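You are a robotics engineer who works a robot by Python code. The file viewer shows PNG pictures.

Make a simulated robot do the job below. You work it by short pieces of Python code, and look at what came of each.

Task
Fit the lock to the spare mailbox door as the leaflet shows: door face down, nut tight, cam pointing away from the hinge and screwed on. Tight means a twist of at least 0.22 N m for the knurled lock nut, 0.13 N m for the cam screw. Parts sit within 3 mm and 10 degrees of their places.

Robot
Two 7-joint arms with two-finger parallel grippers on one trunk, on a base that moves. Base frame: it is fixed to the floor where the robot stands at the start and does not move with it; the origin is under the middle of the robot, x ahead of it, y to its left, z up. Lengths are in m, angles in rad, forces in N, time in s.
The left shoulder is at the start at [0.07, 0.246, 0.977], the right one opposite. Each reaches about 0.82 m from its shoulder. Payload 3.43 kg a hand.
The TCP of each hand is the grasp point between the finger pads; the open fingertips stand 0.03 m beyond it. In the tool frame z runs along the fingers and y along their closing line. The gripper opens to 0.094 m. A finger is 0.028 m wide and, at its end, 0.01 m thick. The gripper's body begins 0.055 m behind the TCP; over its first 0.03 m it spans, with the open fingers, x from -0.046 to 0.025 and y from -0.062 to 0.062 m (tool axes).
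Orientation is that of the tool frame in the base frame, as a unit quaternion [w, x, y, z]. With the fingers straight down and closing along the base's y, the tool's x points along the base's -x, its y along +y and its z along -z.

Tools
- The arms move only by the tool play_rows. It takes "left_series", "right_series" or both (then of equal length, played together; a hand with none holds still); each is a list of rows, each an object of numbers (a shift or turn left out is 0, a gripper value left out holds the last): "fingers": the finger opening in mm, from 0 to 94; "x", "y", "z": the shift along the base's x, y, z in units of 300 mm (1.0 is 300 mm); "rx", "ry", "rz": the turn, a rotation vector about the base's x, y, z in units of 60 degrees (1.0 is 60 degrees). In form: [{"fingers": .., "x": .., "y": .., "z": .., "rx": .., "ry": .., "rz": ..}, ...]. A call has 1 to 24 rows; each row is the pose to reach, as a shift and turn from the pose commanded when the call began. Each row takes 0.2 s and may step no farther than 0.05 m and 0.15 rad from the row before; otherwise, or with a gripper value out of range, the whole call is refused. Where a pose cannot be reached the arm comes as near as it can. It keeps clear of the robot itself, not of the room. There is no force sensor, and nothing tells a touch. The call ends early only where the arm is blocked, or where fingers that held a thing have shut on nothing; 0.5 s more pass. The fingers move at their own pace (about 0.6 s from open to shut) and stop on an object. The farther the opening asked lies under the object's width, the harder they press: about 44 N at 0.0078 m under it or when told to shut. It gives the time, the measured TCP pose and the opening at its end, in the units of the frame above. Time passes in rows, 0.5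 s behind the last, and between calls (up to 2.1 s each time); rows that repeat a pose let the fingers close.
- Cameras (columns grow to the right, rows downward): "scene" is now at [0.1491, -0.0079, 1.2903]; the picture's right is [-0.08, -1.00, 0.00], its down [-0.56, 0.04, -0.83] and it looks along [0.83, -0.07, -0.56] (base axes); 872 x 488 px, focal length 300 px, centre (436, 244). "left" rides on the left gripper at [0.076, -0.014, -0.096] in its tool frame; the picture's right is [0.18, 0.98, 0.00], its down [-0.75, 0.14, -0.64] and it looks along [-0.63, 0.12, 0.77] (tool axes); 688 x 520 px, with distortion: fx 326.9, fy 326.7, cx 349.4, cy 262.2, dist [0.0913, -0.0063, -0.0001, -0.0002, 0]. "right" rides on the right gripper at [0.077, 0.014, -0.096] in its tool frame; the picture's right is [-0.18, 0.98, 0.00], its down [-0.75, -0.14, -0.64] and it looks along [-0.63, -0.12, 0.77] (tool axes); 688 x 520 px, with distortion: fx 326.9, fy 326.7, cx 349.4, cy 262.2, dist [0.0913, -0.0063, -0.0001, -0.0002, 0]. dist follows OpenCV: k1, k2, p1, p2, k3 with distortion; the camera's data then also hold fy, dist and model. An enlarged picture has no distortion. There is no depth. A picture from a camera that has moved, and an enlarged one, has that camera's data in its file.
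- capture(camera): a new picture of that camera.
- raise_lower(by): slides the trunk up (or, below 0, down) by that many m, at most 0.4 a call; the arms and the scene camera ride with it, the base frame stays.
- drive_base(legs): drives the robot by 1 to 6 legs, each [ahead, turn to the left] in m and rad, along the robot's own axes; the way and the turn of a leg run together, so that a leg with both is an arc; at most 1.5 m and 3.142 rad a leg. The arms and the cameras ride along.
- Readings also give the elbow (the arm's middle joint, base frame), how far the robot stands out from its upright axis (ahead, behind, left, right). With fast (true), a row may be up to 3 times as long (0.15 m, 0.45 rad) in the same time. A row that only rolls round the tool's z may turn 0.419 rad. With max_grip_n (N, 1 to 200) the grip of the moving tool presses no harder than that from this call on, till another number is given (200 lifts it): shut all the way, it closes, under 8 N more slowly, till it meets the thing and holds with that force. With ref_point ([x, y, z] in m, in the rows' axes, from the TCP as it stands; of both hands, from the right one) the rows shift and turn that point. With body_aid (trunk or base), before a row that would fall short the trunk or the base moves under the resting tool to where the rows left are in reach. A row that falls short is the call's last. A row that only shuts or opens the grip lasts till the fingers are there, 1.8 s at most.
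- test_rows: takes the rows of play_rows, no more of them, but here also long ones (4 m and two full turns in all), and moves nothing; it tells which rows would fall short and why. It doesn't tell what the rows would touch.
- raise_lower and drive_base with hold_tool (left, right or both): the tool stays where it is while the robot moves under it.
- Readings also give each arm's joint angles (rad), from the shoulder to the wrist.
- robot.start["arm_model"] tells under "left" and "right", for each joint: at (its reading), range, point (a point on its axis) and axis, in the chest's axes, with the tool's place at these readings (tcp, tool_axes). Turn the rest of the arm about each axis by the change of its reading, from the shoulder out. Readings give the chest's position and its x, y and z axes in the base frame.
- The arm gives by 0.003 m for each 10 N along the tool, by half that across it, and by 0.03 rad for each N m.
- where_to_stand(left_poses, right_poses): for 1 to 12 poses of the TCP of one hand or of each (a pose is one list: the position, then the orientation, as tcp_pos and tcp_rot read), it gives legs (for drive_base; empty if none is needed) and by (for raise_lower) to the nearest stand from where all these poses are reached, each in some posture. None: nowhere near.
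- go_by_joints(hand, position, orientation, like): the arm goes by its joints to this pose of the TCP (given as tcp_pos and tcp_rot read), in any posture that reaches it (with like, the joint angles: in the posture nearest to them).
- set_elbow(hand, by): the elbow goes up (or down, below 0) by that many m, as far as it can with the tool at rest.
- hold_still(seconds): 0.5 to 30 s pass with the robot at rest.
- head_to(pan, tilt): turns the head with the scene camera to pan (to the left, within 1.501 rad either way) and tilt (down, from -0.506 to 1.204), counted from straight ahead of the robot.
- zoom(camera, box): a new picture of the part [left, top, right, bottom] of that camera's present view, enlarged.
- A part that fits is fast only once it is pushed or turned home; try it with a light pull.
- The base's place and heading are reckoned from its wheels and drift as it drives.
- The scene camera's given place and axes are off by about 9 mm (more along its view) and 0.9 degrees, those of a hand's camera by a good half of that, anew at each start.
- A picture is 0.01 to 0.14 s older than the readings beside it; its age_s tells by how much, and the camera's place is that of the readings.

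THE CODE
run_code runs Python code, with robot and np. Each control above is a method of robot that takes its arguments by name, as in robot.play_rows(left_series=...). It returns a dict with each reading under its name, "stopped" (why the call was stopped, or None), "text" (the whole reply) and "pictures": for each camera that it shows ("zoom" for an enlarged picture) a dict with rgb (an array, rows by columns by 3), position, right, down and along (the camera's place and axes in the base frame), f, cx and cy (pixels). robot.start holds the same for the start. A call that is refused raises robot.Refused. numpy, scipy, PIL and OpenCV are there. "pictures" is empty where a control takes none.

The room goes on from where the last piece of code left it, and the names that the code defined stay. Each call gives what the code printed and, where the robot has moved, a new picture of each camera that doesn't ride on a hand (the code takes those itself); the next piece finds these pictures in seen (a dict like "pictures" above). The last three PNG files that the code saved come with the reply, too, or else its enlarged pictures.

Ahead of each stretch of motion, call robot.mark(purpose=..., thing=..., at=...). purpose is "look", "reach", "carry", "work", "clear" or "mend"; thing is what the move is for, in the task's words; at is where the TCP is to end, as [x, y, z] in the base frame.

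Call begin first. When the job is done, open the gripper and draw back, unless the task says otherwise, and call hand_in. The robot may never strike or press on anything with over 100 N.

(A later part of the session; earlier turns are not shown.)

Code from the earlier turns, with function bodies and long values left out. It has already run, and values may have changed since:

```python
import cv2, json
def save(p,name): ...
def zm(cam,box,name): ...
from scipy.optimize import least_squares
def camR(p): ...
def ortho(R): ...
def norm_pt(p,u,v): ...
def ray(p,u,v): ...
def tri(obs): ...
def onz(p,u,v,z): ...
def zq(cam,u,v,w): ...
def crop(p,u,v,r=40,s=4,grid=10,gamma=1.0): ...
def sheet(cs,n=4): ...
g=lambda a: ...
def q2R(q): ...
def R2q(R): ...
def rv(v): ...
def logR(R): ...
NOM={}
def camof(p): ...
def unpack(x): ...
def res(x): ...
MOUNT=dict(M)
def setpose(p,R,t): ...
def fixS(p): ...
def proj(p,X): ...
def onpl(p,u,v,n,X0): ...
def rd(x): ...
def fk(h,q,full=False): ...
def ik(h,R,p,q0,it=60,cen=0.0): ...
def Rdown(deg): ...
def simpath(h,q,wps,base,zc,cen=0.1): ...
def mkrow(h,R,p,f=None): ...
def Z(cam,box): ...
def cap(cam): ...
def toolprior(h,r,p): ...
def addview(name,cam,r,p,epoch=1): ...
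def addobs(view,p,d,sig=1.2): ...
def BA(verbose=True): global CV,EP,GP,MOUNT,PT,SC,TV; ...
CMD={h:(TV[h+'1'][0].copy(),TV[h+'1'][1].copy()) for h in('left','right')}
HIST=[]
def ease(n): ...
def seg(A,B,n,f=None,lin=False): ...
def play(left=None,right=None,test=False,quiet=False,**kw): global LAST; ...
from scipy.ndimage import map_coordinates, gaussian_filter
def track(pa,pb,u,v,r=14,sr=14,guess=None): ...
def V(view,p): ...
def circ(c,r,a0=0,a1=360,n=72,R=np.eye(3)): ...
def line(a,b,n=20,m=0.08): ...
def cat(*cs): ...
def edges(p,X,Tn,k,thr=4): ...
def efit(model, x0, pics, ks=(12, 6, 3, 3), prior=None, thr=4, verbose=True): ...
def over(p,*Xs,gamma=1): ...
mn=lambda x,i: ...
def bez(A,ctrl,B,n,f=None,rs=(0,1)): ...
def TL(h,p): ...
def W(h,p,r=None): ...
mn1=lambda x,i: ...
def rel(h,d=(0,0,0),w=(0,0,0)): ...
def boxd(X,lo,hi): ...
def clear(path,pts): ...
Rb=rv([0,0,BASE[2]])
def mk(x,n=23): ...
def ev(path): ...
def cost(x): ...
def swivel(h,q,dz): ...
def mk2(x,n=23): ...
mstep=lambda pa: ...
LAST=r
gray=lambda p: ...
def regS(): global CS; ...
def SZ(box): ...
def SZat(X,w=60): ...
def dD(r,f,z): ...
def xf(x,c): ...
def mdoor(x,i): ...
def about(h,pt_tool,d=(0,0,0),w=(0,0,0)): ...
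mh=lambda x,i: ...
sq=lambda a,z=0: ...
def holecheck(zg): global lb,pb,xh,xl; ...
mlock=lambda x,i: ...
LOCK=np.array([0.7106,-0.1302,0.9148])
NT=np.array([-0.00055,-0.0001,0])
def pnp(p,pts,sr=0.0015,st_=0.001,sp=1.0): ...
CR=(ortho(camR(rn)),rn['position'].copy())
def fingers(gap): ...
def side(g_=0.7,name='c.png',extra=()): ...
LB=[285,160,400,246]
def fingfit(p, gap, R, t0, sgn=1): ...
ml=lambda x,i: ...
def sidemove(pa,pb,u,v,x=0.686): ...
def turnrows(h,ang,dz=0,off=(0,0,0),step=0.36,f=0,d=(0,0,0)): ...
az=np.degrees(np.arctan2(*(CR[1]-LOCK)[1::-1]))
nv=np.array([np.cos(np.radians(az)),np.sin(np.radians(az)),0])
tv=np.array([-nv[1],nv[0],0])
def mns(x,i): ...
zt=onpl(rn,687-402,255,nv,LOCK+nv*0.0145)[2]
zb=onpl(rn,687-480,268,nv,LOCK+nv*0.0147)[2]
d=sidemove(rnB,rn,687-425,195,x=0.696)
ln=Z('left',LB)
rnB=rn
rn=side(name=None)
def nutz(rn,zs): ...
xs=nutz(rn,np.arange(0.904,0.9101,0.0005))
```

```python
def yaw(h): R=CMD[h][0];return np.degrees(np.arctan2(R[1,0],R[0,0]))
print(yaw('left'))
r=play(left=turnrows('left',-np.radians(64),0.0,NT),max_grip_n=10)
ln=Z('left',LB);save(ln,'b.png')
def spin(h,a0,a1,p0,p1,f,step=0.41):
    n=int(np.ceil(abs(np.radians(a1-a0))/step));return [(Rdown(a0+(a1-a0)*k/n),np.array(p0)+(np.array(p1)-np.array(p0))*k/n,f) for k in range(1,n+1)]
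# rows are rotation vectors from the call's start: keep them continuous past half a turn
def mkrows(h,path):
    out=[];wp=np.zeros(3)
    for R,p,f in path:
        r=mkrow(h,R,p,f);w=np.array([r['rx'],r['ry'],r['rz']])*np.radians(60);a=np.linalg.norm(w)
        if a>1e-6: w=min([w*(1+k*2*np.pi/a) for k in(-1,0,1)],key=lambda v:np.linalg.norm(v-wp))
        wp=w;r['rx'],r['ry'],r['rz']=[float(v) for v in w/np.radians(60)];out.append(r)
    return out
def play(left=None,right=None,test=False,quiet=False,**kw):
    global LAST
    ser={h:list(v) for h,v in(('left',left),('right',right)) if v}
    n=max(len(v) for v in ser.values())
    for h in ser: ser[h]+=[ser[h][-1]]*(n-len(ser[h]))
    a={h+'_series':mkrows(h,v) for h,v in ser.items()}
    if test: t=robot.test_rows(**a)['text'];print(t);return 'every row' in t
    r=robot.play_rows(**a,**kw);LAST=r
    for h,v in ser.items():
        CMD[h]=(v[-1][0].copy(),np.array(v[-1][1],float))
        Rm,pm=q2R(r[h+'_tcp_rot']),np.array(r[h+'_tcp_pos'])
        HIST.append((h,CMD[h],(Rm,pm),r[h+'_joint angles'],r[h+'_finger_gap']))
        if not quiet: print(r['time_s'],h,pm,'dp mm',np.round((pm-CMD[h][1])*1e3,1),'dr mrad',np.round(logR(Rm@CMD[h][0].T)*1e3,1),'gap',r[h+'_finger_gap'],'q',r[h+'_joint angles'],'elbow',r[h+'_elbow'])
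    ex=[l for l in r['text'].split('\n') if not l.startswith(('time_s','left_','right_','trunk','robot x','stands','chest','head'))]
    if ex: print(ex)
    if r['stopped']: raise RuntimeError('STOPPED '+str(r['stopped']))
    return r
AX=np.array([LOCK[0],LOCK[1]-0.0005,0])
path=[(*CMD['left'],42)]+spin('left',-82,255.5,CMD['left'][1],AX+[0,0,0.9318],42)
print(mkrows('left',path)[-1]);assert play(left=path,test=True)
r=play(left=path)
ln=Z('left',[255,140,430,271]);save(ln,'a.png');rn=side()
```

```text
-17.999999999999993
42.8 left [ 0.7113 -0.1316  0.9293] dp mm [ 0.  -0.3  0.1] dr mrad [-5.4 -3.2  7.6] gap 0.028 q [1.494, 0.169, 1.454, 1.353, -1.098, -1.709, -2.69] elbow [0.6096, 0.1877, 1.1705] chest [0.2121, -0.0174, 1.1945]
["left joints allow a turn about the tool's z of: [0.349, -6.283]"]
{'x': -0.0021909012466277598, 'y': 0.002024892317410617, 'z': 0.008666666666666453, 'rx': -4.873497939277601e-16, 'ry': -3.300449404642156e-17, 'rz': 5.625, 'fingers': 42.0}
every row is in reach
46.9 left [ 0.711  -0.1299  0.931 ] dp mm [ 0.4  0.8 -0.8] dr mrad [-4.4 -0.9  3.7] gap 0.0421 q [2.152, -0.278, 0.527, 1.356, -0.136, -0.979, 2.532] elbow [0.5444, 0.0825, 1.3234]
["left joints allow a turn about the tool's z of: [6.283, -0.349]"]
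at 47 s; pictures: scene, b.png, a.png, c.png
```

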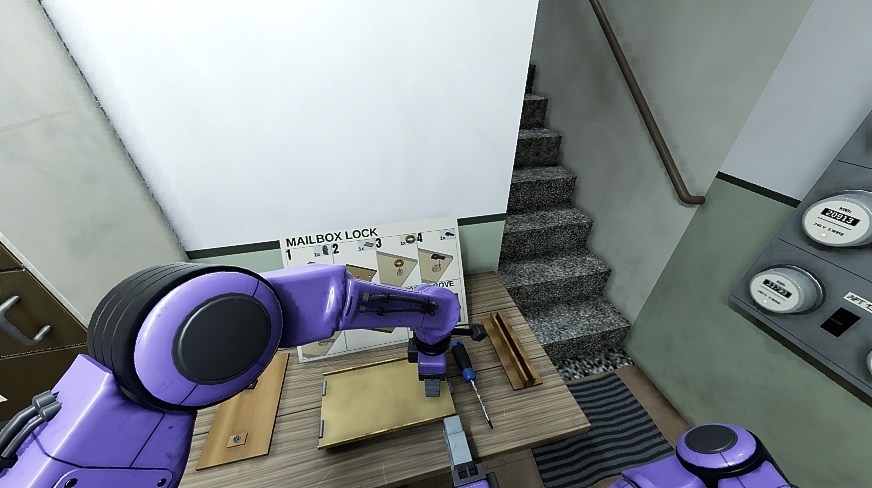

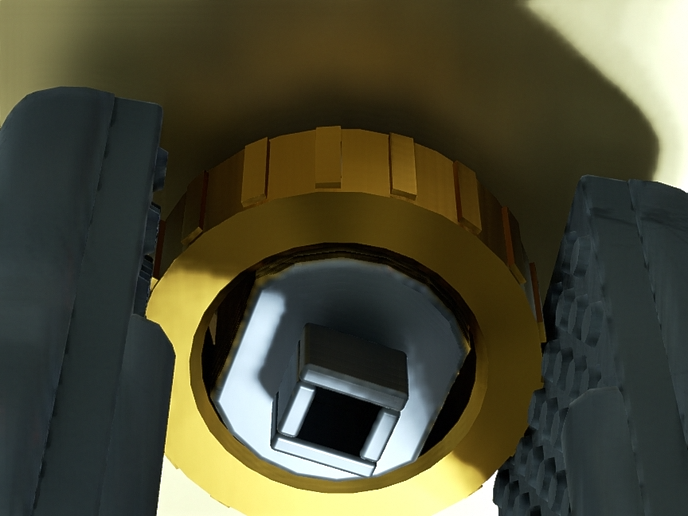

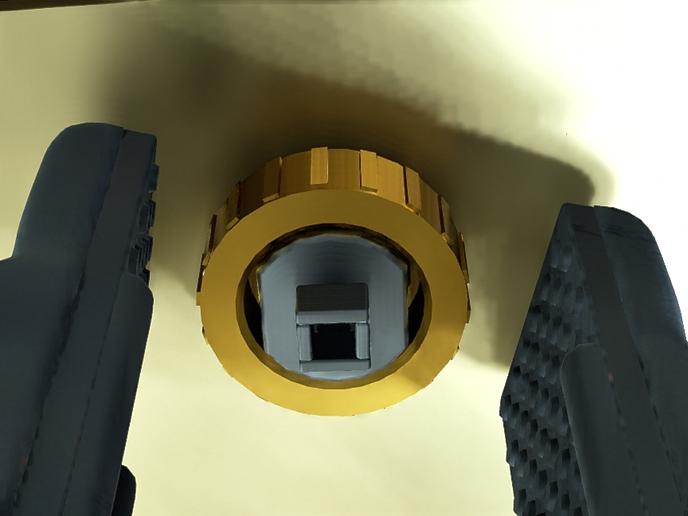

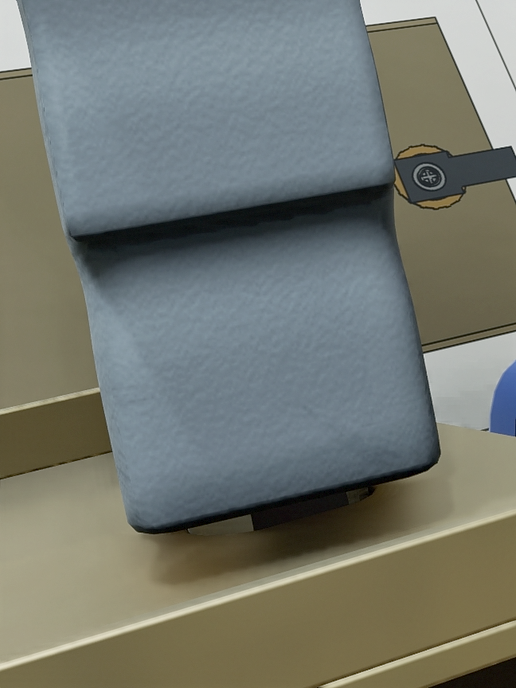

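```python
LB2=[255,140,430,271]
def nutstate(p,d0,name='a.png'):
    p=TL('left',p);zs=CMD['left'][1][2]-LOCK[2];ya=np.radians(yaw('left'))
    m=lambda x,i:cat(circ([x[0],x[1],zs+x[2]],0.0145),circ([x[0],x[1],zs+x[2]],0.0106))
    x=efit(lambda x,i:m([*x,d0],i),[0,0],[p],ks=(20,10,5,3),verbose=False)
    best=None
    for d in np.arange(d0-0.002,d0+0.0021,0.0005):
        c=np.array([x[0],x[1],zs+d0]);o=p['position'];c=o+(c-o)*(zs+d-o[2])/(c[2]-o[2])
        mm=lambda x,i:cat(m(x,i),xf([x[0],x[1],zs,0,0,ya+x[3]],cat(sq(0.00375),sq(0.0025),dD(0.0094,0.0081,0.0061))))
        xx=efit(mm,[c[0],c[1],d,0],[p],ks=(3,2),verbose=False,thr=2)
        X,Tn=mm(xx,0);e,n,ok=edges(p,X,Tn,2,2);sc=np.sum(ok&(np.abs(((proj(p,X)-e)*n).sum(1))<0.8))
        if best is None or sc>best[0]: best=(sc,xx,X)
    xx=best[1];print('axis in tool mm',xx[:2]*1e3,'depth %.2f  gap to plate %.2f mm  lock yaw %.1f deg score %d'%(xx[2]*1e3,(LOCK[2]-xx[2]-0.0083-0.8962)*1e3,np.degrees(xx[3]),best[0]))
    if name: save(over(p,best[2],gamma=0.7),name)
    return xx
xx=nutstate(ln,0.007)
```

```text
axis in tool mm [ 0.2388 -0.9335] depth 6.15  gap to plate 4.15 mm  lock yaw 0.1 deg score 168
at 47 s; pictures: a.png
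```

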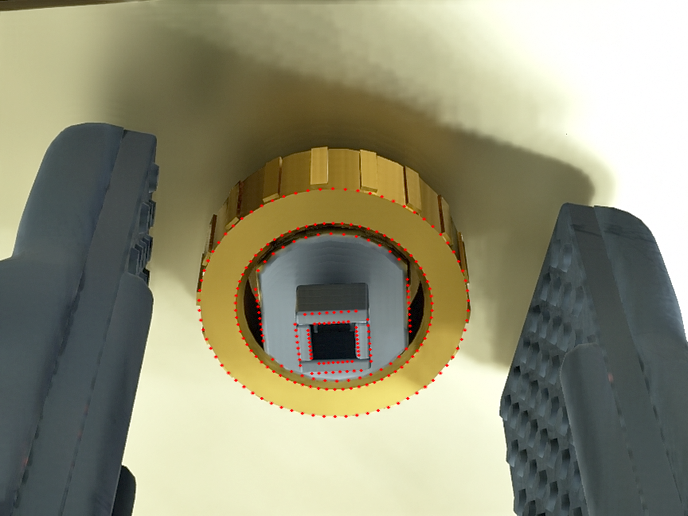

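```python
AX=AX+[0.0004,-0.0002,0]
p0=CMD['left'][1].copy()
path=[(*CMD['left'],0)]+spin('left',255.5,-82,AX+[0,0,p0[2]],AX+[0,0,p0[2]-0.0016],0)
r=play(left=path,max_grip_n=10)
ln=Z('left',LB2);xx=nutstate(ln,0.0078);rn=side()
```

```text
51.6 left [ 0.711  -0.1307  0.9306] dp mm [0.  0.2 0.4] dr mrad [-5.4 -3.2  0.5] gap 0.028 q [1.484, 0.173, 1.466, 1.354, -1.105, -1.717, -2.695] elbow [0.6115, 0.187, 1.1667]
["left joints allow a turn about the tool's z of: [0.349, -6.283]"]
axis in tool mm [ 0.2725 -0.1113] depth 7.58  gap to plate 2.72 mm  lock yaw 2.7 deg score 177
at 52 s; pictures: scene, a.png, c.png
```

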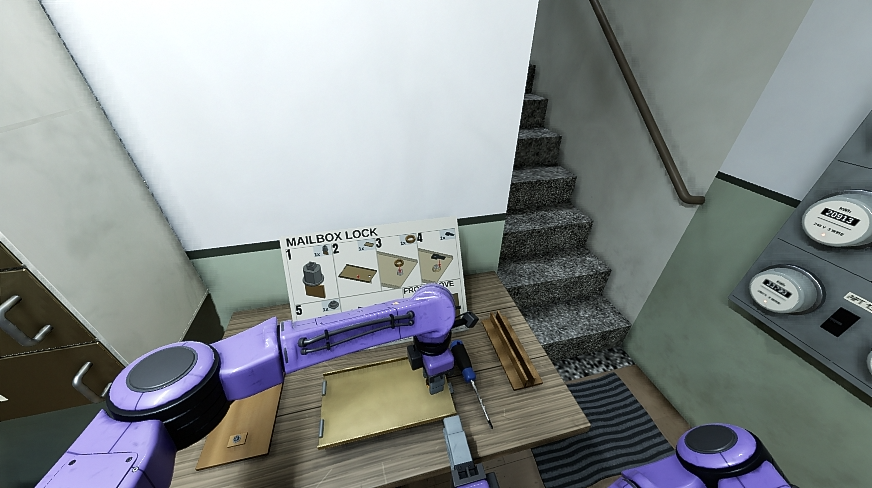

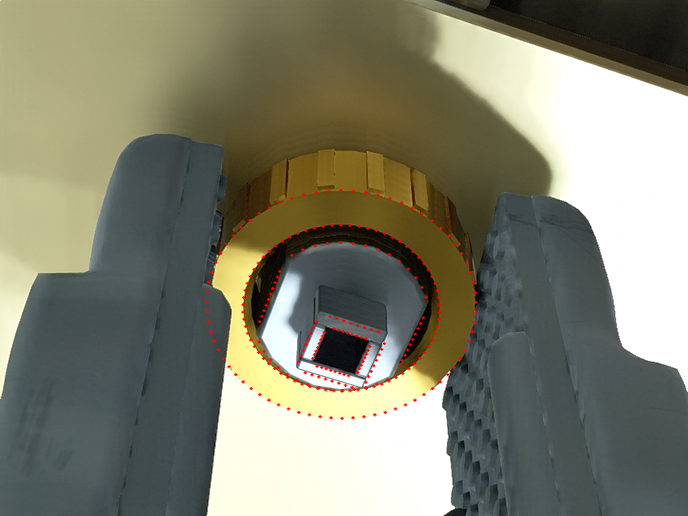

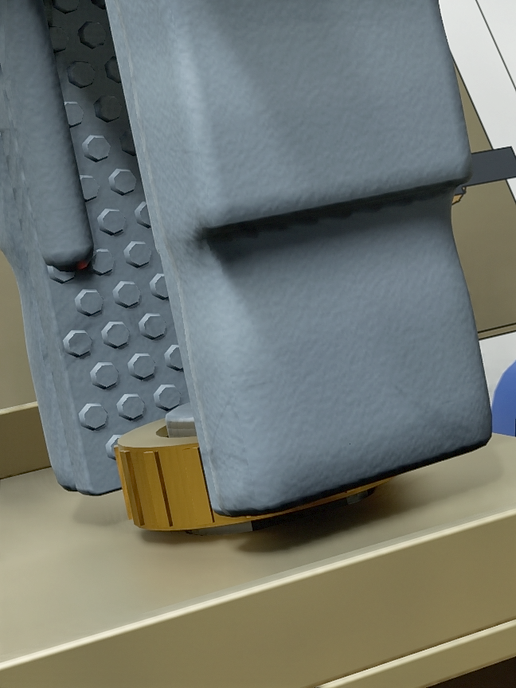

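```python
z=CMD['left'][1][2]
r=play(left=[(*CMD['left'],40)]+spin('left',-82,255.5,AX+[0,0,z],AX+[0,0,z+0.0004],40));z+=0.0004
r=play(left=[(*CMD['left'],0)]+spin('left',255.5,-82,AX+[0,0,z],AX+[0,0,z-0.0014],0),max_grip_n=10)
ln=Z('left',LB2);xx=nutstate(ln,0.009);rn=side()
```

```text
55.8 left [ 0.7115 -0.1296  0.9318] dp mm [0.5 1.3 1.2] dr mrad [-0.9  4.4  2.1] gap 0.0402 q [2.147, -0.278, 0.527, 1.349, -0.136, -0.984, 2.536] elbow [0.547, 0.0825, 1.3245]
["left joints allow a turn about the tool's z of: [6.283, -0.349]"]
60.5 left [ 0.7097 -0.1299  0.9298] dp mm [-1.3  1.   0.6] dr mrad [-2.4 -5.8  2. ] gap 0.028 q [1.473, 0.173, 1.477, 1.356, -1.117, -1.73, -2.684] elbow [0.6076, 0.1864, 1.1641]
["left joints allow a turn about the tool's z of: [0.349, -6.283]"]
axis in tool mm [ 0.2447 -0.1468] depth 8.93  gap to plate 1.37 mm  lock yaw 1.3 deg score 149
at 60 s; pictures: scene, a.png, c.png
```

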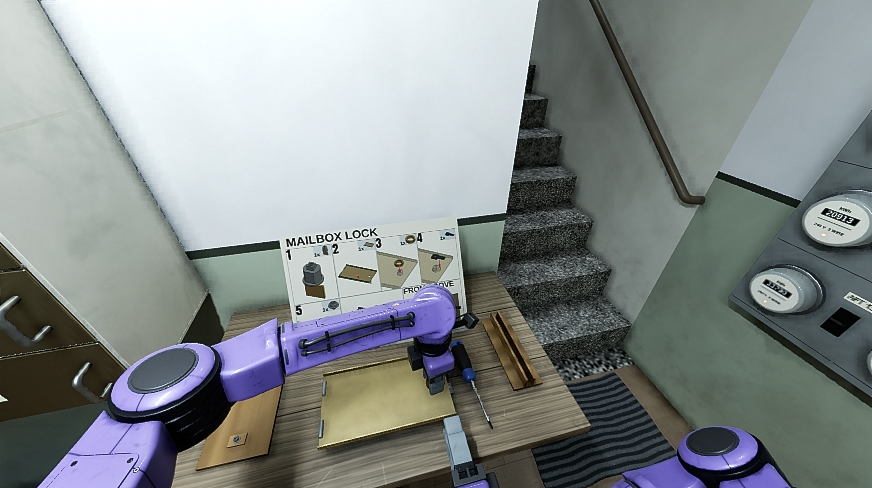

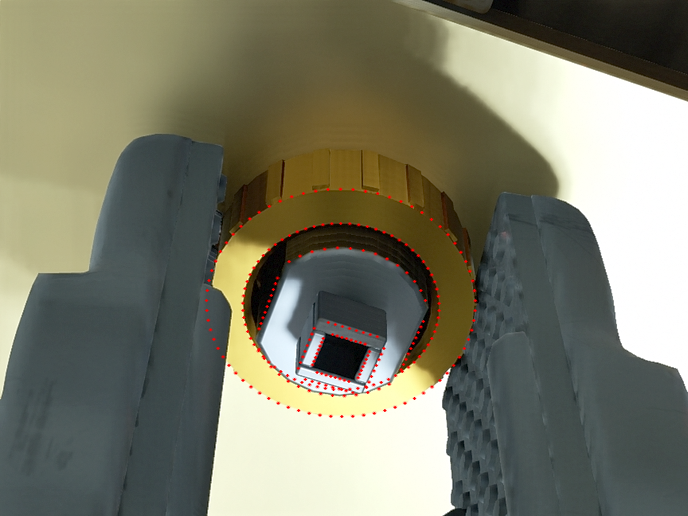

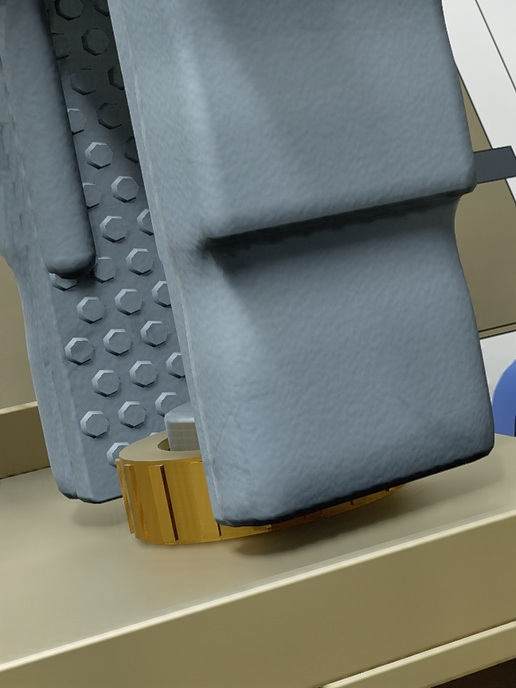

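```python
z=CMD['left'][1][2]
r=play(left=[(*CMD['left'],40)]+spin('left',-82,255.5,AX+[0,0,z],AX+[0,0,z],40))
lnO=Z('left',LB2);regS();pD0=SZ([300,345,480,465])
r=play(left=[(*CMD['left'],0)]+spin('left',255.5,102.5,AX+[0,0,z],AX+[0,0,z-0.0006],0),max_grip_n=10)
ln=Z('left',LB2);xx=nutstate(ln,0.0096,None);rn=side()
def dooryaw():
    regS();p=SZ([300,345,480,465]);out=[]
    for uv in((168,176),(157,340)):
        u,v,c=track(pD0,p,*uv,42,40);out.append((onz(p,u,v,0.9)-onz(pD0,*uv,0.9))[:2]*1e3 if c>0.85 else None)
    print('hinge shift mm',out);return p
save(dooryaw(),'b.png')
save(np.hstack([g(lnO['rgb'])[100:450,150:530],g(ln['rgb'])[100:450,150:530]]),'a.png')
```

```text
64.6 left [ 0.7098 -0.1301  0.9286] dp mm [-1.2  0.8 -0.6] dr mrad [ 0.   0.  -2.3] gap 0.04 q [2.143, -0.272, 0.532, 1.354, -0.155, -0.977, 2.541] elbow [0.5484, 0.0811, 1.3229]
["left joints allow a turn about the tool's z of: [6.283, -0.524]"]
regS n 41 med px 0.02 rot [ 0.2678 -0.1313  0.315 ] shift at table [-0.0569 -0.1392 -0.0477]
67.7 left [ 0.7104 -0.1299  0.9286] dp mm [-0.6  1.   0. ] dr mrad [ 0.3 -2.8  4.4] gap 0.0281 q [1.827, 0.051, 1.012, 1.354, -0.799, -1.321, 0.325] elbow [0.6008, 0.1576, 1.254]
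["left joints allow a turn about the tool's z of: [3.665, -3.142]"]
axis in tool mm [ 0.063  -0.0414] depth 9.94  gap to plate 0.36 mm  lock yaw -0.1 deg score 146
regS n 33 med px 0.05 rot [ 0.1374 -0.1591  0.022 ] shift at table [ 0.092  -0.0477 -0.2545]
hinge shift mm [array([-0.1906,  0.1319]), array([-0.1543,  0.116 ])]
at 68 s; pictures: scene, c.png, b.png, a.png
```

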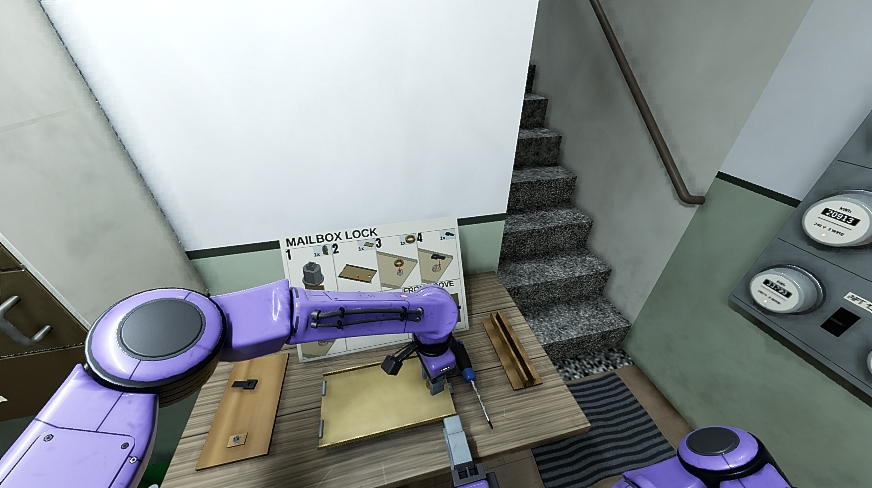

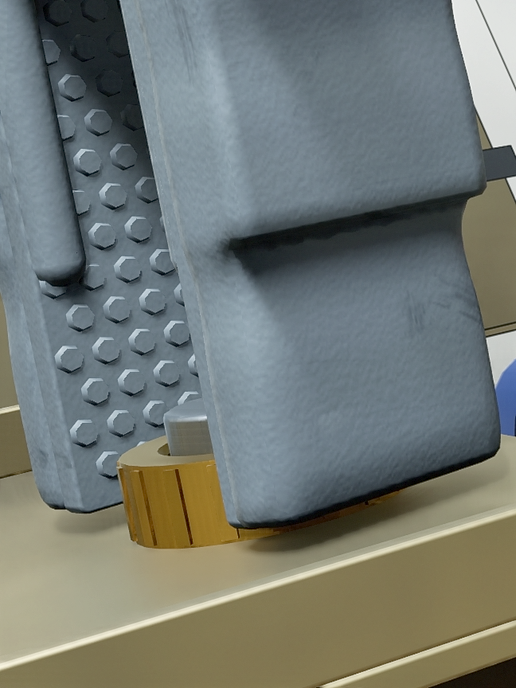

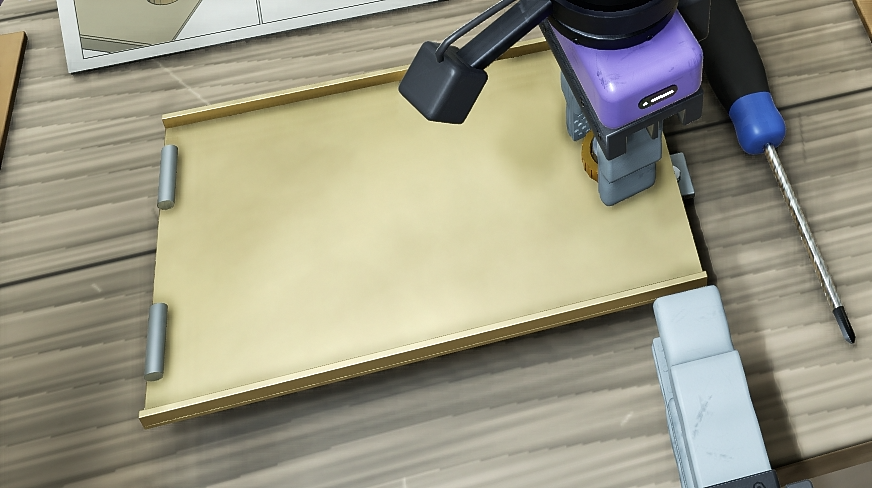

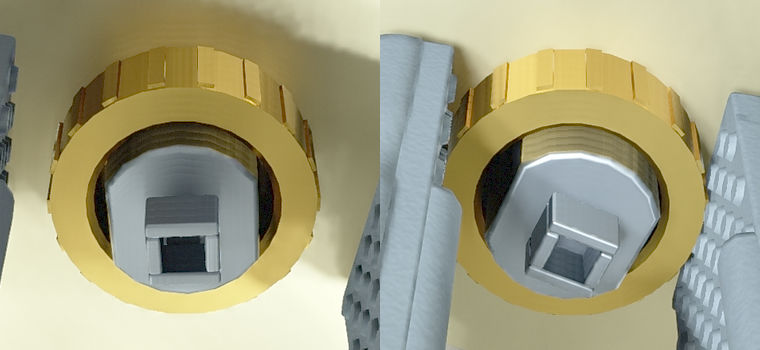

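```python
def nutturn(deg,N,dz=0,step=0.3):
    global ln,lnP,rn
    a=yaw('left');p=CMD['left'][1].copy();lnP=ln
    play(left=spin('left',a,a-deg,p,p+[0,0,dz],0,step),max_grip_n=N)
    ln=Z('left',LB2);rn=side();save(dooryaw(),'b.png')
    save(np.hstack([g(lnP['rgb'])[100:450,150:530],g(ln['rgb'])[100:450,150:530]]),'a.png')
nutturn(80,10,-0.0003);xx=nutstate(ln,0.01,None)
```

```text
69.3 left [ 0.7119 -0.1309  0.9286] dp mm [0.9 0.  0.3] dr mrad [-3.9 -0.8  6. ] gap 0.0283 q [1.658, 0.131, 1.232, 1.351, -0.97, -1.51, -0.958] elbow [0.6106, 0.1753, 1.2117]
["left joints allow a turn about the tool's z of: [2.269, -4.538]"]
regS n 34 med px 0.02 rot [ 0.5335 -0.1647 -0.2676] shift at table [ 0.1114 -0.13    0.3502]
hinge shift mm [array([ 0.0356, -0.2004]), array([0.1774, 0.0504])]
axis in tool mm [ 0.0857 -0.0151] depth 9.78  gap to plate 0.52 mm  lock yaw -0.4 deg score 180
at 69 s; pictures: scene, c.png, b.png, a.png
```

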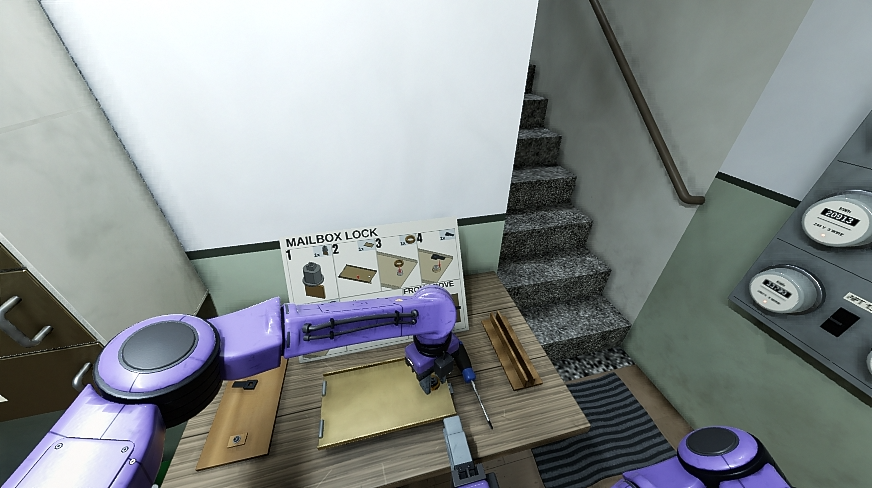

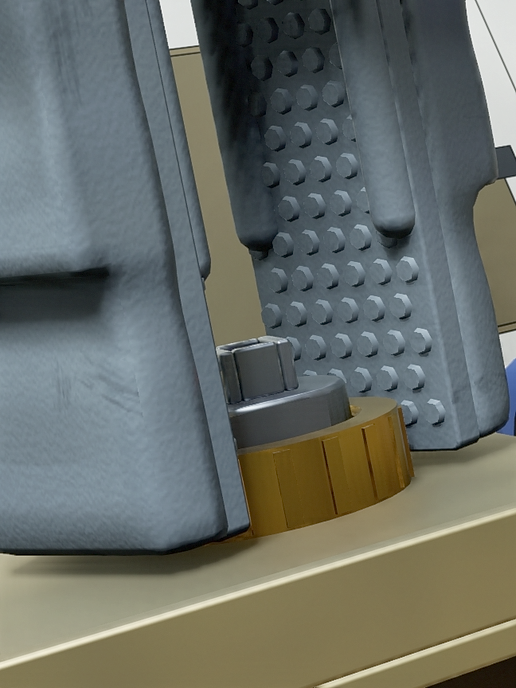

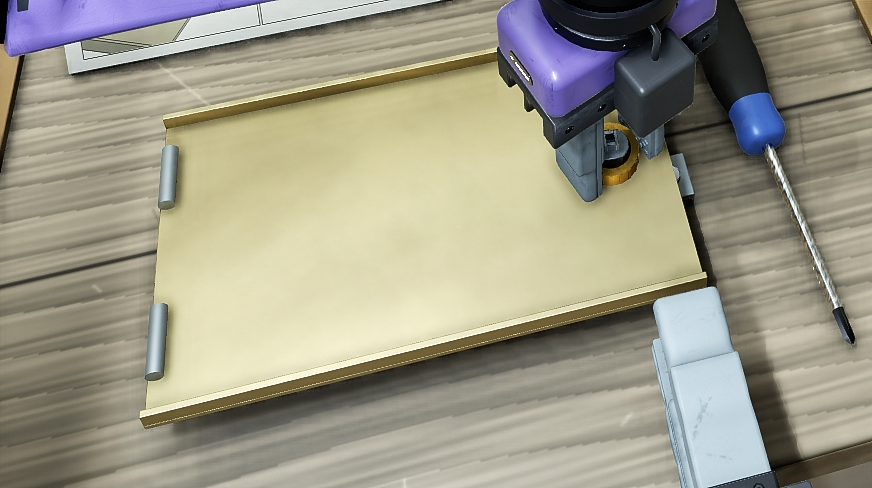

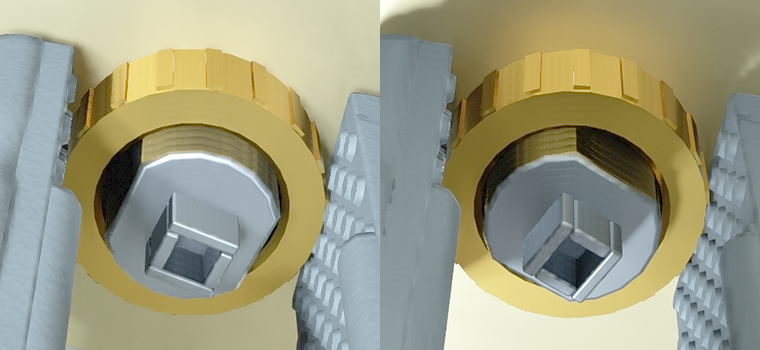

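```python
def unwrap(p,c,r,z0,z1,a0,a1,da=0.25):
    A=np.radians(np.arange(a0,a1,da));Zs=np.linspace(z0,z1,24)
    X=np.array([[c[0]+r*np.cos(a),c[1]+r*np.sin(a),z] for z in Zs for a in A]);uv=proj(p,X).astype(np.float32).reshape(len(Zs),len(A),2)
    return cv2.remap(p['rgb'],uv[...,0],uv[...,1],cv2.INTER_LINEAR)
def strips():
    x=nutstate(ln,0.01,None);zt=CMD['left'][1][2]-LOCK[2]+x[2]
    a=unwrap(rn,LOCK,0.0147,0.9035,0.8985,az-70,az+70);b=unwrap(TL('left',ln),x[:2],0.0148,zt-0.0005,zt+0.007,-50,40)
    STR.append(np.vstack([np.hstack([g(a),np.zeros((24,10,3),np.uint8),b]),np.zeros((4,930,3),np.uint8)]))
STR=[];strips();LFULL=[cap('left')]
nutturn(13,20);strips();LFULL.append(cap('left'))
save(cv2.resize(np.vstack(STR),None,fx=1.3,fy=2),'b.png')
```

```text
axis in tool mm [ 0.0857 -0.0151] depth 9.78  gap to plate 0.52 mm  lock yaw -0.4 deg score 180
70.2 left [ 0.7104 -0.1293  0.9276] dp mm [-0.6  1.6 -0.7] dr mrad [-1.8 -2.2 10.4] gap 0.0283 q [1.639, 0.14, 1.265, 1.356, -0.988, -1.539, -1.164] elbow [0.6098, 0.1798, 1.204]
["left joints allow a turn about the tool's z of: [1.92, -4.712]"]
regS n 18 med px 0.06 rot [-0.1024  0.675  -0.5741] shift at table [ 0.1183 -0.0277 -1.2629]
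hinge shift mm [array([ 0.6411, -0.3036]), array([1.1647, 0.3057])]
axis in tool mm [ 1.1072 -0.0808] depth 9.61  gap to plate 0.69 mm  lock yaw 2.0 deg score 191
at 70 s; pictures: scene, c.png, a.png, b.png
```

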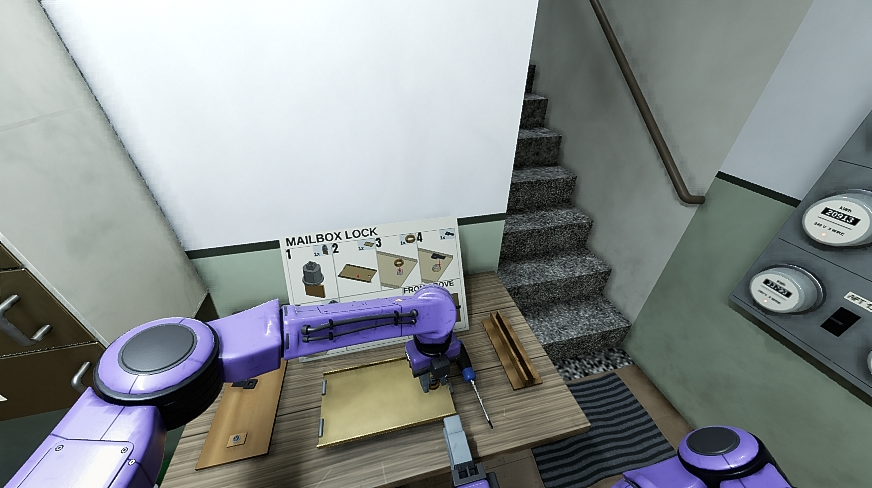

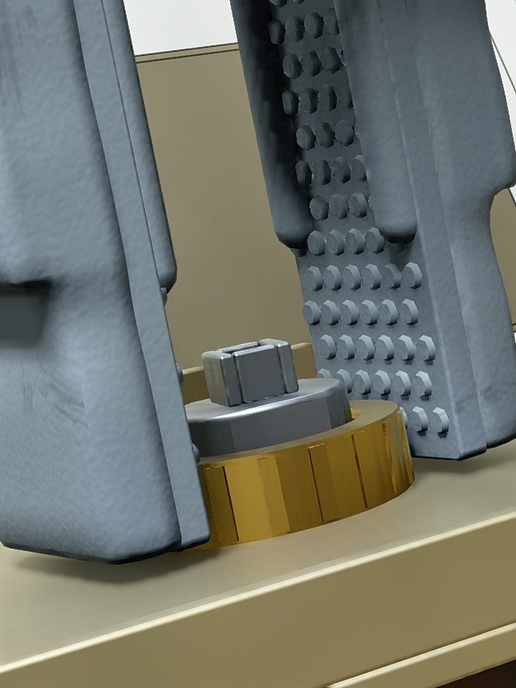

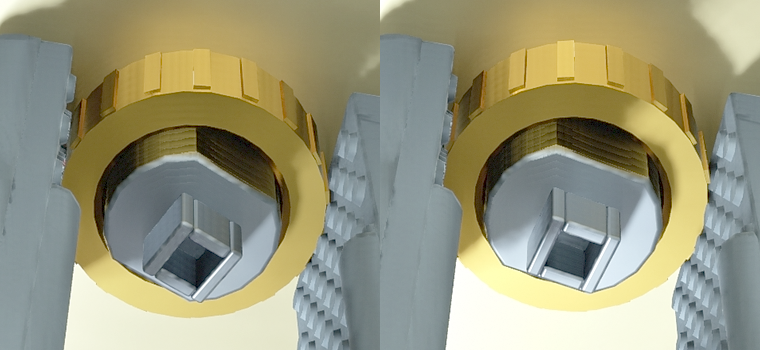

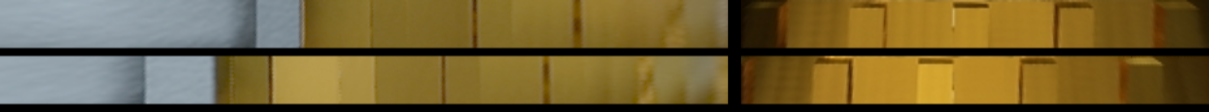

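```python
save(np.hstack([LFULL[0]['rgb'],LFULL[1]['rgb']]),'a.png')
for h,c,m,q,gp_ in HIST[-12:]:
    if h=='left':
        Rq,pq=fk('left',q);print(round(np.degrees(np.arctan2(c[0][1,0],c[0][0,0])),1),'tcp',np.round(logR(m[0]@c[0].T)*1e3,1),'fk',np.round(logR(Rb@Rq@c[0].T)*1e3,1),gp_)
for p,a in zip(LFULL,(22.5,9.5)): print(np.round(logR(ortho(camR(p))@NOM['left'][0].T@Rdown(a).T)*1e3,1))
```

```text
160.0 tcp [2.3 1.6 3.3] fk [2.1 3.1 4.8] 0.028
160.0 tcp [0.7 3.9 5.3] fk [1.4 1.9 4.7] 0.028
-18.0 tcp [-3.5 -9.6  1. ] fk [-3.1 -8.2 -1.5] 0.028
-82.0 tcp [-5.4 -3.2  7.6] fk [-4.  -3.4  6.3] 0.028
-104.5 tcp [-4.4 -0.9  3.7] fk [-2.8  1.1 -0.3] 0.0421
-82.0 tcp [-5.4 -3.2  0.5] fk [-6.  -2.4  0.3] 0.028
-104.5 tcp [-0.9  4.4  2.1] fk [-2.2  2.4  3.2] 0.0402
-82.0 tcp [-2.4 -5.8  2. ] fk [-2.  -6.5  2.3] 0.028
-104.5 tcp [ 0.   0.  -2.3] fk [-3.1 -1.1  0. ] 0.04
102.5 tcp [ 0.3 -2.8  4.4] fk [ 1.3 -4.   7. ] 0.0281
22.5 tcp [-3.9 -0.8  6. ] fk [-1.7 -1.6  6.9] 0.0283
9.5 tcp [-1.8 -2.2 10.4] fk [-3.4 -2.7 10. ] 0.0283
[-1.4  0.   5.1]
[-0.9 -1.8  9.2]
at 70 s; pictures: a.png
```

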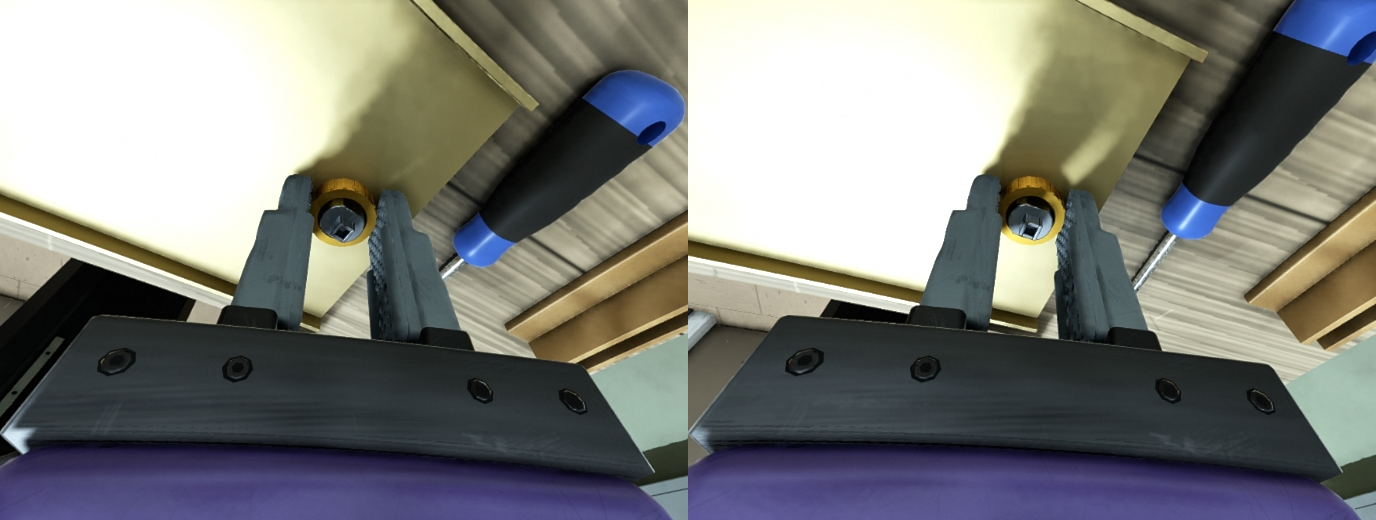

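```python
def lag(p):
    h,c,m,q,gp_=[e for e in HIST if e[0]=='left'][-1];Rq,pq=fk('left',q)
    v=np.array([logR(m[0]@c[0].T),logR(Rb@Rq@c[0].T),logR(ortho(camR(p))@NOM['left'][0].T@c[0].T)])*1e3;print('lag mrad',v[:,2],'mean',v.mean(0))
nutturn(14,32,step=0.13);strips();LFULL.append(cap('left'));lag(LFULL[-1])
save(cv2.resize(np.vstack(STR),None,fx=1.3,fy=2),'b.png')
```

```text
71.1 left [ 0.7105 -0.1291  0.9276] dp mm [-0.5  1.8 -0.7] dr mrad [0.1 2.  6.5] gap 0.028 q [1.604, 0.147, 1.306, 1.353, -1.014, -1.578, -1.395] elbow [0.6126, 0.183, 1.197]
["left joints allow a turn about the tool's z of: [1.745, -5.061]"]
regS n 31 med px 0.02 rot [-0.0608 -0.2837  0.2805] shift at table [-0.099   0.023  -0.1509]
hinge shift mm [array([ 0.5842, -0.4162]), array([1.0206, 0.1185])]
axis in tool mm [ 0.9856 -0.0952] depth 9.70  gap to plate 0.60 mm  lock yaw 1.8 deg score 172
lag mrad [6.4989 5.0416 4.5188] mean [0.318  0.5216 5.3531]
at 71 s; pictures: scene, c.png, a.png, b.png
```

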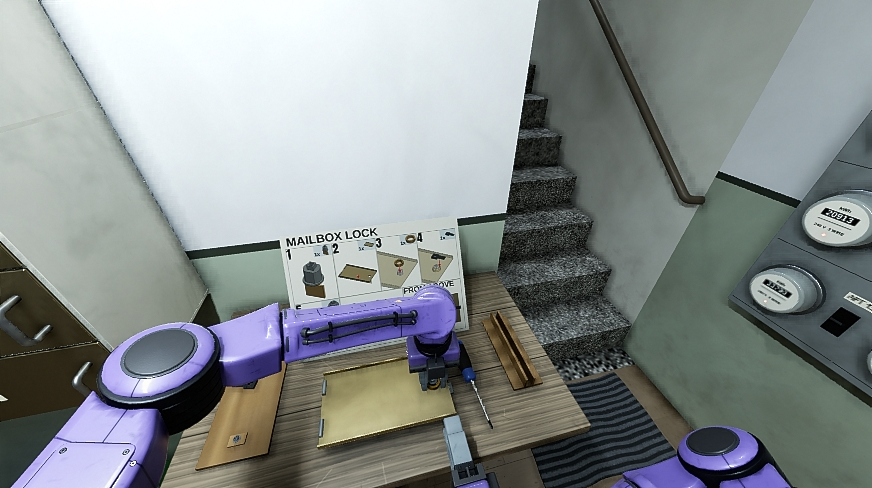

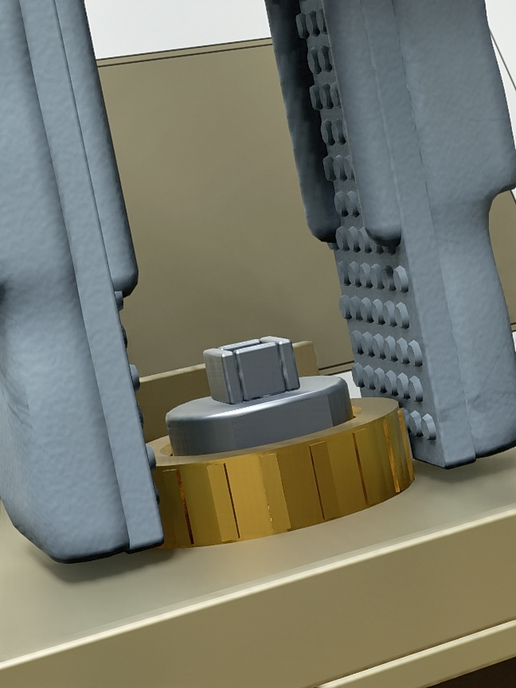

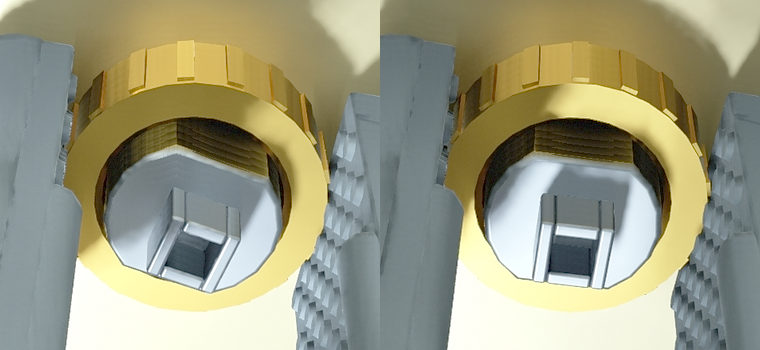

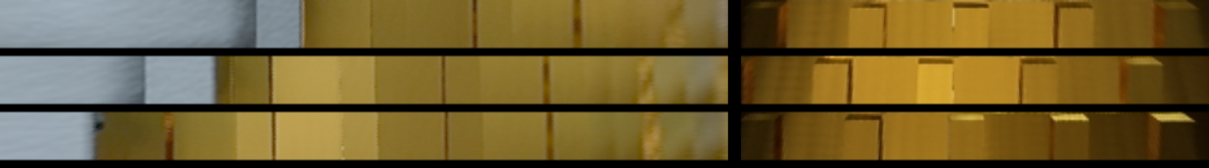

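```python
def hp(p):
    a=np.log(gray(p).astype(np.float32)+8);return gaussian_filter(a,1.2)-gaussian_filter(a,6)
def depthmask(p,gap=0.045):
    H,Wd=p['rgb'].shape[:2];U,Vv=np.meshgrid(np.arange(10,Wd-10,2),np.arange(10,H-10,2));U=U.ravel();Vv=Vv.ravel()
    dc=np.c_[(U-p['cx'])/p['f'],(Vv-p['cy'])/p['f'],np.ones(len(U))];d=dc@camR(p).T;o=p['position']
    Xd=o+d*((0.901-o[2])/d[:,2])[:,None];Xt=o+d*((0.861-o[2])/d[:,2])[:,None]
    ond=(Xd[:,0]>0.634)&(Xd[:,0]<0.787)&(Xd[:,1]>-0.165)&(Xd[:,1]<0.1)
    ont=~ond&(Xt[:,0]>0.58)&(Xt[:,0]<0.85)&(Xt[:,1]>-0.30)&(Xt[:,1]<0.3)
    Xs=o+d*((0.878-o[2])/d[:,2])[:,None];ons=~ond&(np.abs(Xs[:,1]+0.217)<0.03)&(Xs[:,0]>0.70)&(Xs[:,0]<0.83)
    X=np.where(ond[:,None],Xd,np.where(ons[:,None],Xs,Xt))
    m=np.zeros((H,Wd),np.uint8);pt=TL('left',p)
    for P_ in([[x,y,z] for x in(-.02,.02) for y in(-gap,gap) for z in(-0.05,0.036)],[[x,y,z] for x in(-.03,.027) for y in(-.056,.056) for z in(-0.053,-0.1)]):
        cv2.fillConvexPoly(m,cv2.convexHull(proj(pt,P_).astype(np.int32)),1)
    ok=(ond|ont|ons)&(m[Vv,U]==0)&(d[:,2]<0)
    return U[ok],Vv[ok],X[ok]
def cmdcam(p,h='left'): R,t=CMD[h];return setpose(p,R@MOUNT[h][0],t+R@MOUNT[h][1])
def wide(): return [cmdcam(Z('left',b)) for b in([0,0,344,330],[344,0,688,330])]
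def relpose(A,B):
    D=[]
    for a,b in zip(A,B):
        U,Vv,X=depthmask(a);ha,hb=hp(a),hp(b);gy,gx=np.gradient(ha);k=np.hypot(gx,gy)[Vv,U]>0.004
        D.append((a,X[k],ha[Vv[k],U[k]],hb,ha))
    piv=CMD['left'][1];x=np.zeros(6)
    for sg in(4,2,0):
        DD=[(a,X,map_coordinates(gaussian_filter(ha,sg),proj(a,X).T[::-1],order=1),gaussian_filter(hb,sg)) for a,X,_,hb,ha in D]
        def rs(x): return np.concatenate([map_coordinates(hb,proj(setpose(a,rv(x[:3])@camR(a),rv(x[:3])@(a['position']-piv)+piv+x[3:]),X).T[::-1],order=1,mode='nearest')-va for a,X,va,hb in DD])
        def jac(x): return np.array([(rs(x+e)-rs(x-e))/(2*np.linalg.norm(e)) for e in np.diag([3e-4]*3+[5e-5]*3)]).T
        s=least_squares(rs,x,jac,x_scale=1e-3,loss='cauchy',f_scale=0.01,max_nfev=15);x=s.x
    print('hand moved: rot mrad',x[:3]*1e3,'shift mm',x[3:]*1e3,'n',len(s.fun),'res %.4f'%np.median(np.abs(s.fun)));return x
WA=wide()
r=play(left=[(*CMD['left'],34)])
WB=wide();relpose(WA,WB);lag(cap('left'))
U,Vv,X=depthmask(WA[1]);save(np.hstack([over(WA[0],depthmask(WA[0])[2][::40]),over(WA[1],X[::40])]),'a.png')
ln=Z('left',LB2);xx=nutstate(ln,0.01,'b.png')
```

```text
71.7 left [ 0.7105 -0.1293  0.9275] dp mm [-0.5  1.6 -0.8] dr mrad [ 0.1  2.  -1.5] gap 0.0335 q [1.604, 0.147, 1.307, 1.353, -1.014, -1.58, -1.403] elbow [0.6126, 0.183, 1.197]
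["left joints allow a turn about the tool's z of: [1.745, -5.061]"]
hand moved: rot mrad [ 0.1913 -0.4458 -9.0808] shift mm [ 0.0325 -0.1535 -0.1186] n 40197 res 0.0063
lag mrad [-1.4975 -3.9904 -3.8019] mean [-0.2976  0.529  -3.0966]
axis in tool mm [ 0.8112 -0.28  ] depth 9.71  gap to plate 0.59 mm  lock yaw 2.7 deg score 191
at 72 s; pictures: scene, a.png, b.png
```

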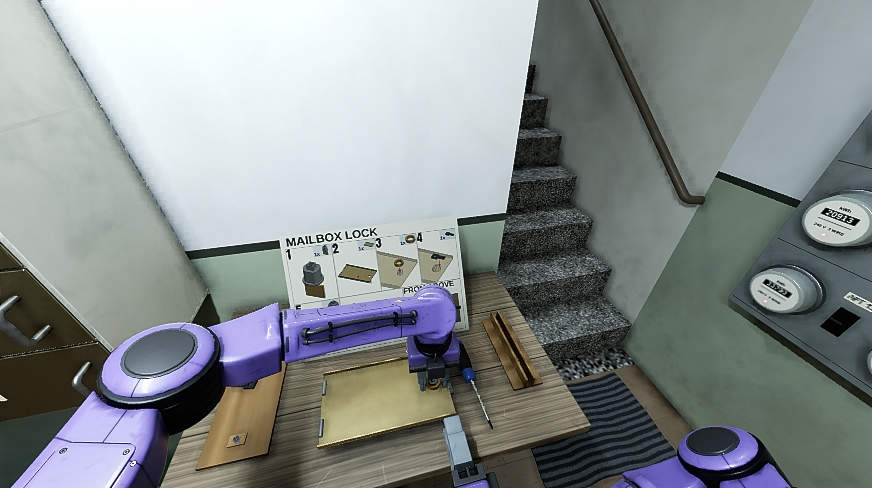

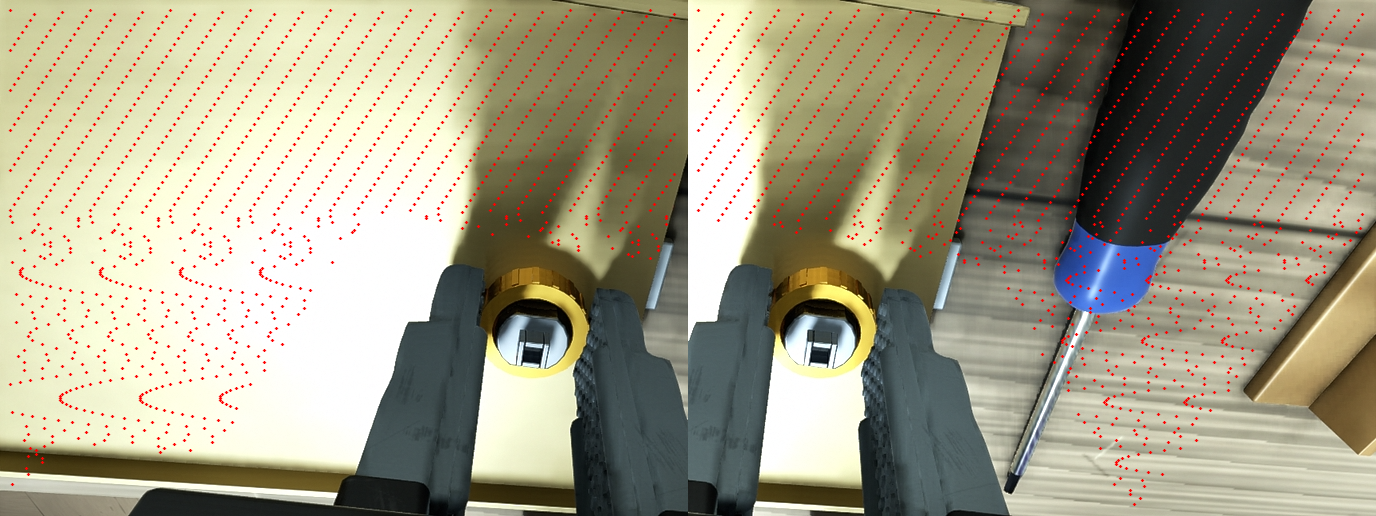

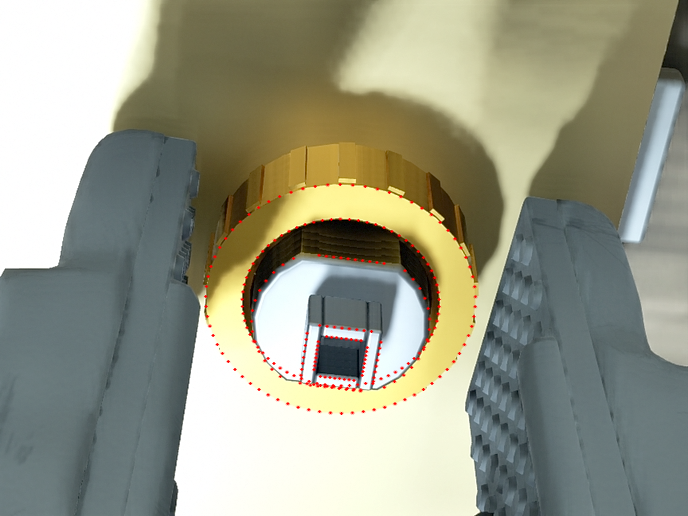

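```python
a=yaw('left');p=CMD['left'][1]+CMD['left'][0]@np.array([0.0005,-0.0002,0]);lnP=ln
r=play(left=[(Rdown(a),p,0)]*3+spin('left',a,a-16,p,p,0,0.1)+[(Rdown(a-16),p,0)],max_grip_n=32)
ln=Z('left',LB2);rn=side();dooryaw();strips();lag(cap('left'));WA=wide()
save(cv2.resize(np.vstack(STR),None,fx=1.3,fy=2),'b.png')
```

```text
73.9 left [ 0.7116 -0.1307  0.9273] dp mm [ 0.1  0.  -1. ] dr mrad [-1.4 -7.9  6.1] gap 0.0279 q [1.573, 0.157, 1.353, 1.353, -1.044, -1.618, -1.653] elbow [0.611, 0.186, 1.1873]
["left joints allow a turn about the tool's z of: [1.396, -5.236]"]
regS n 31 med px 0.08 rot [-1.869   3.4974 -0.0609] shift at table [ 0.0069  0.0357 -1.6439]
hinge shift mm [None, array([2.4878, 0.4851])]
axis in tool mm [-0.462  -0.0738] depth 9.62  gap to plate 0.68 mm  lock yaw 2.9 deg score 172
lag mrad [6.1319 8.7876 5.8932] mean [-1.5388 -6.6587  6.9375]
at 74 s; pictures: scene, c.png, b.png
```

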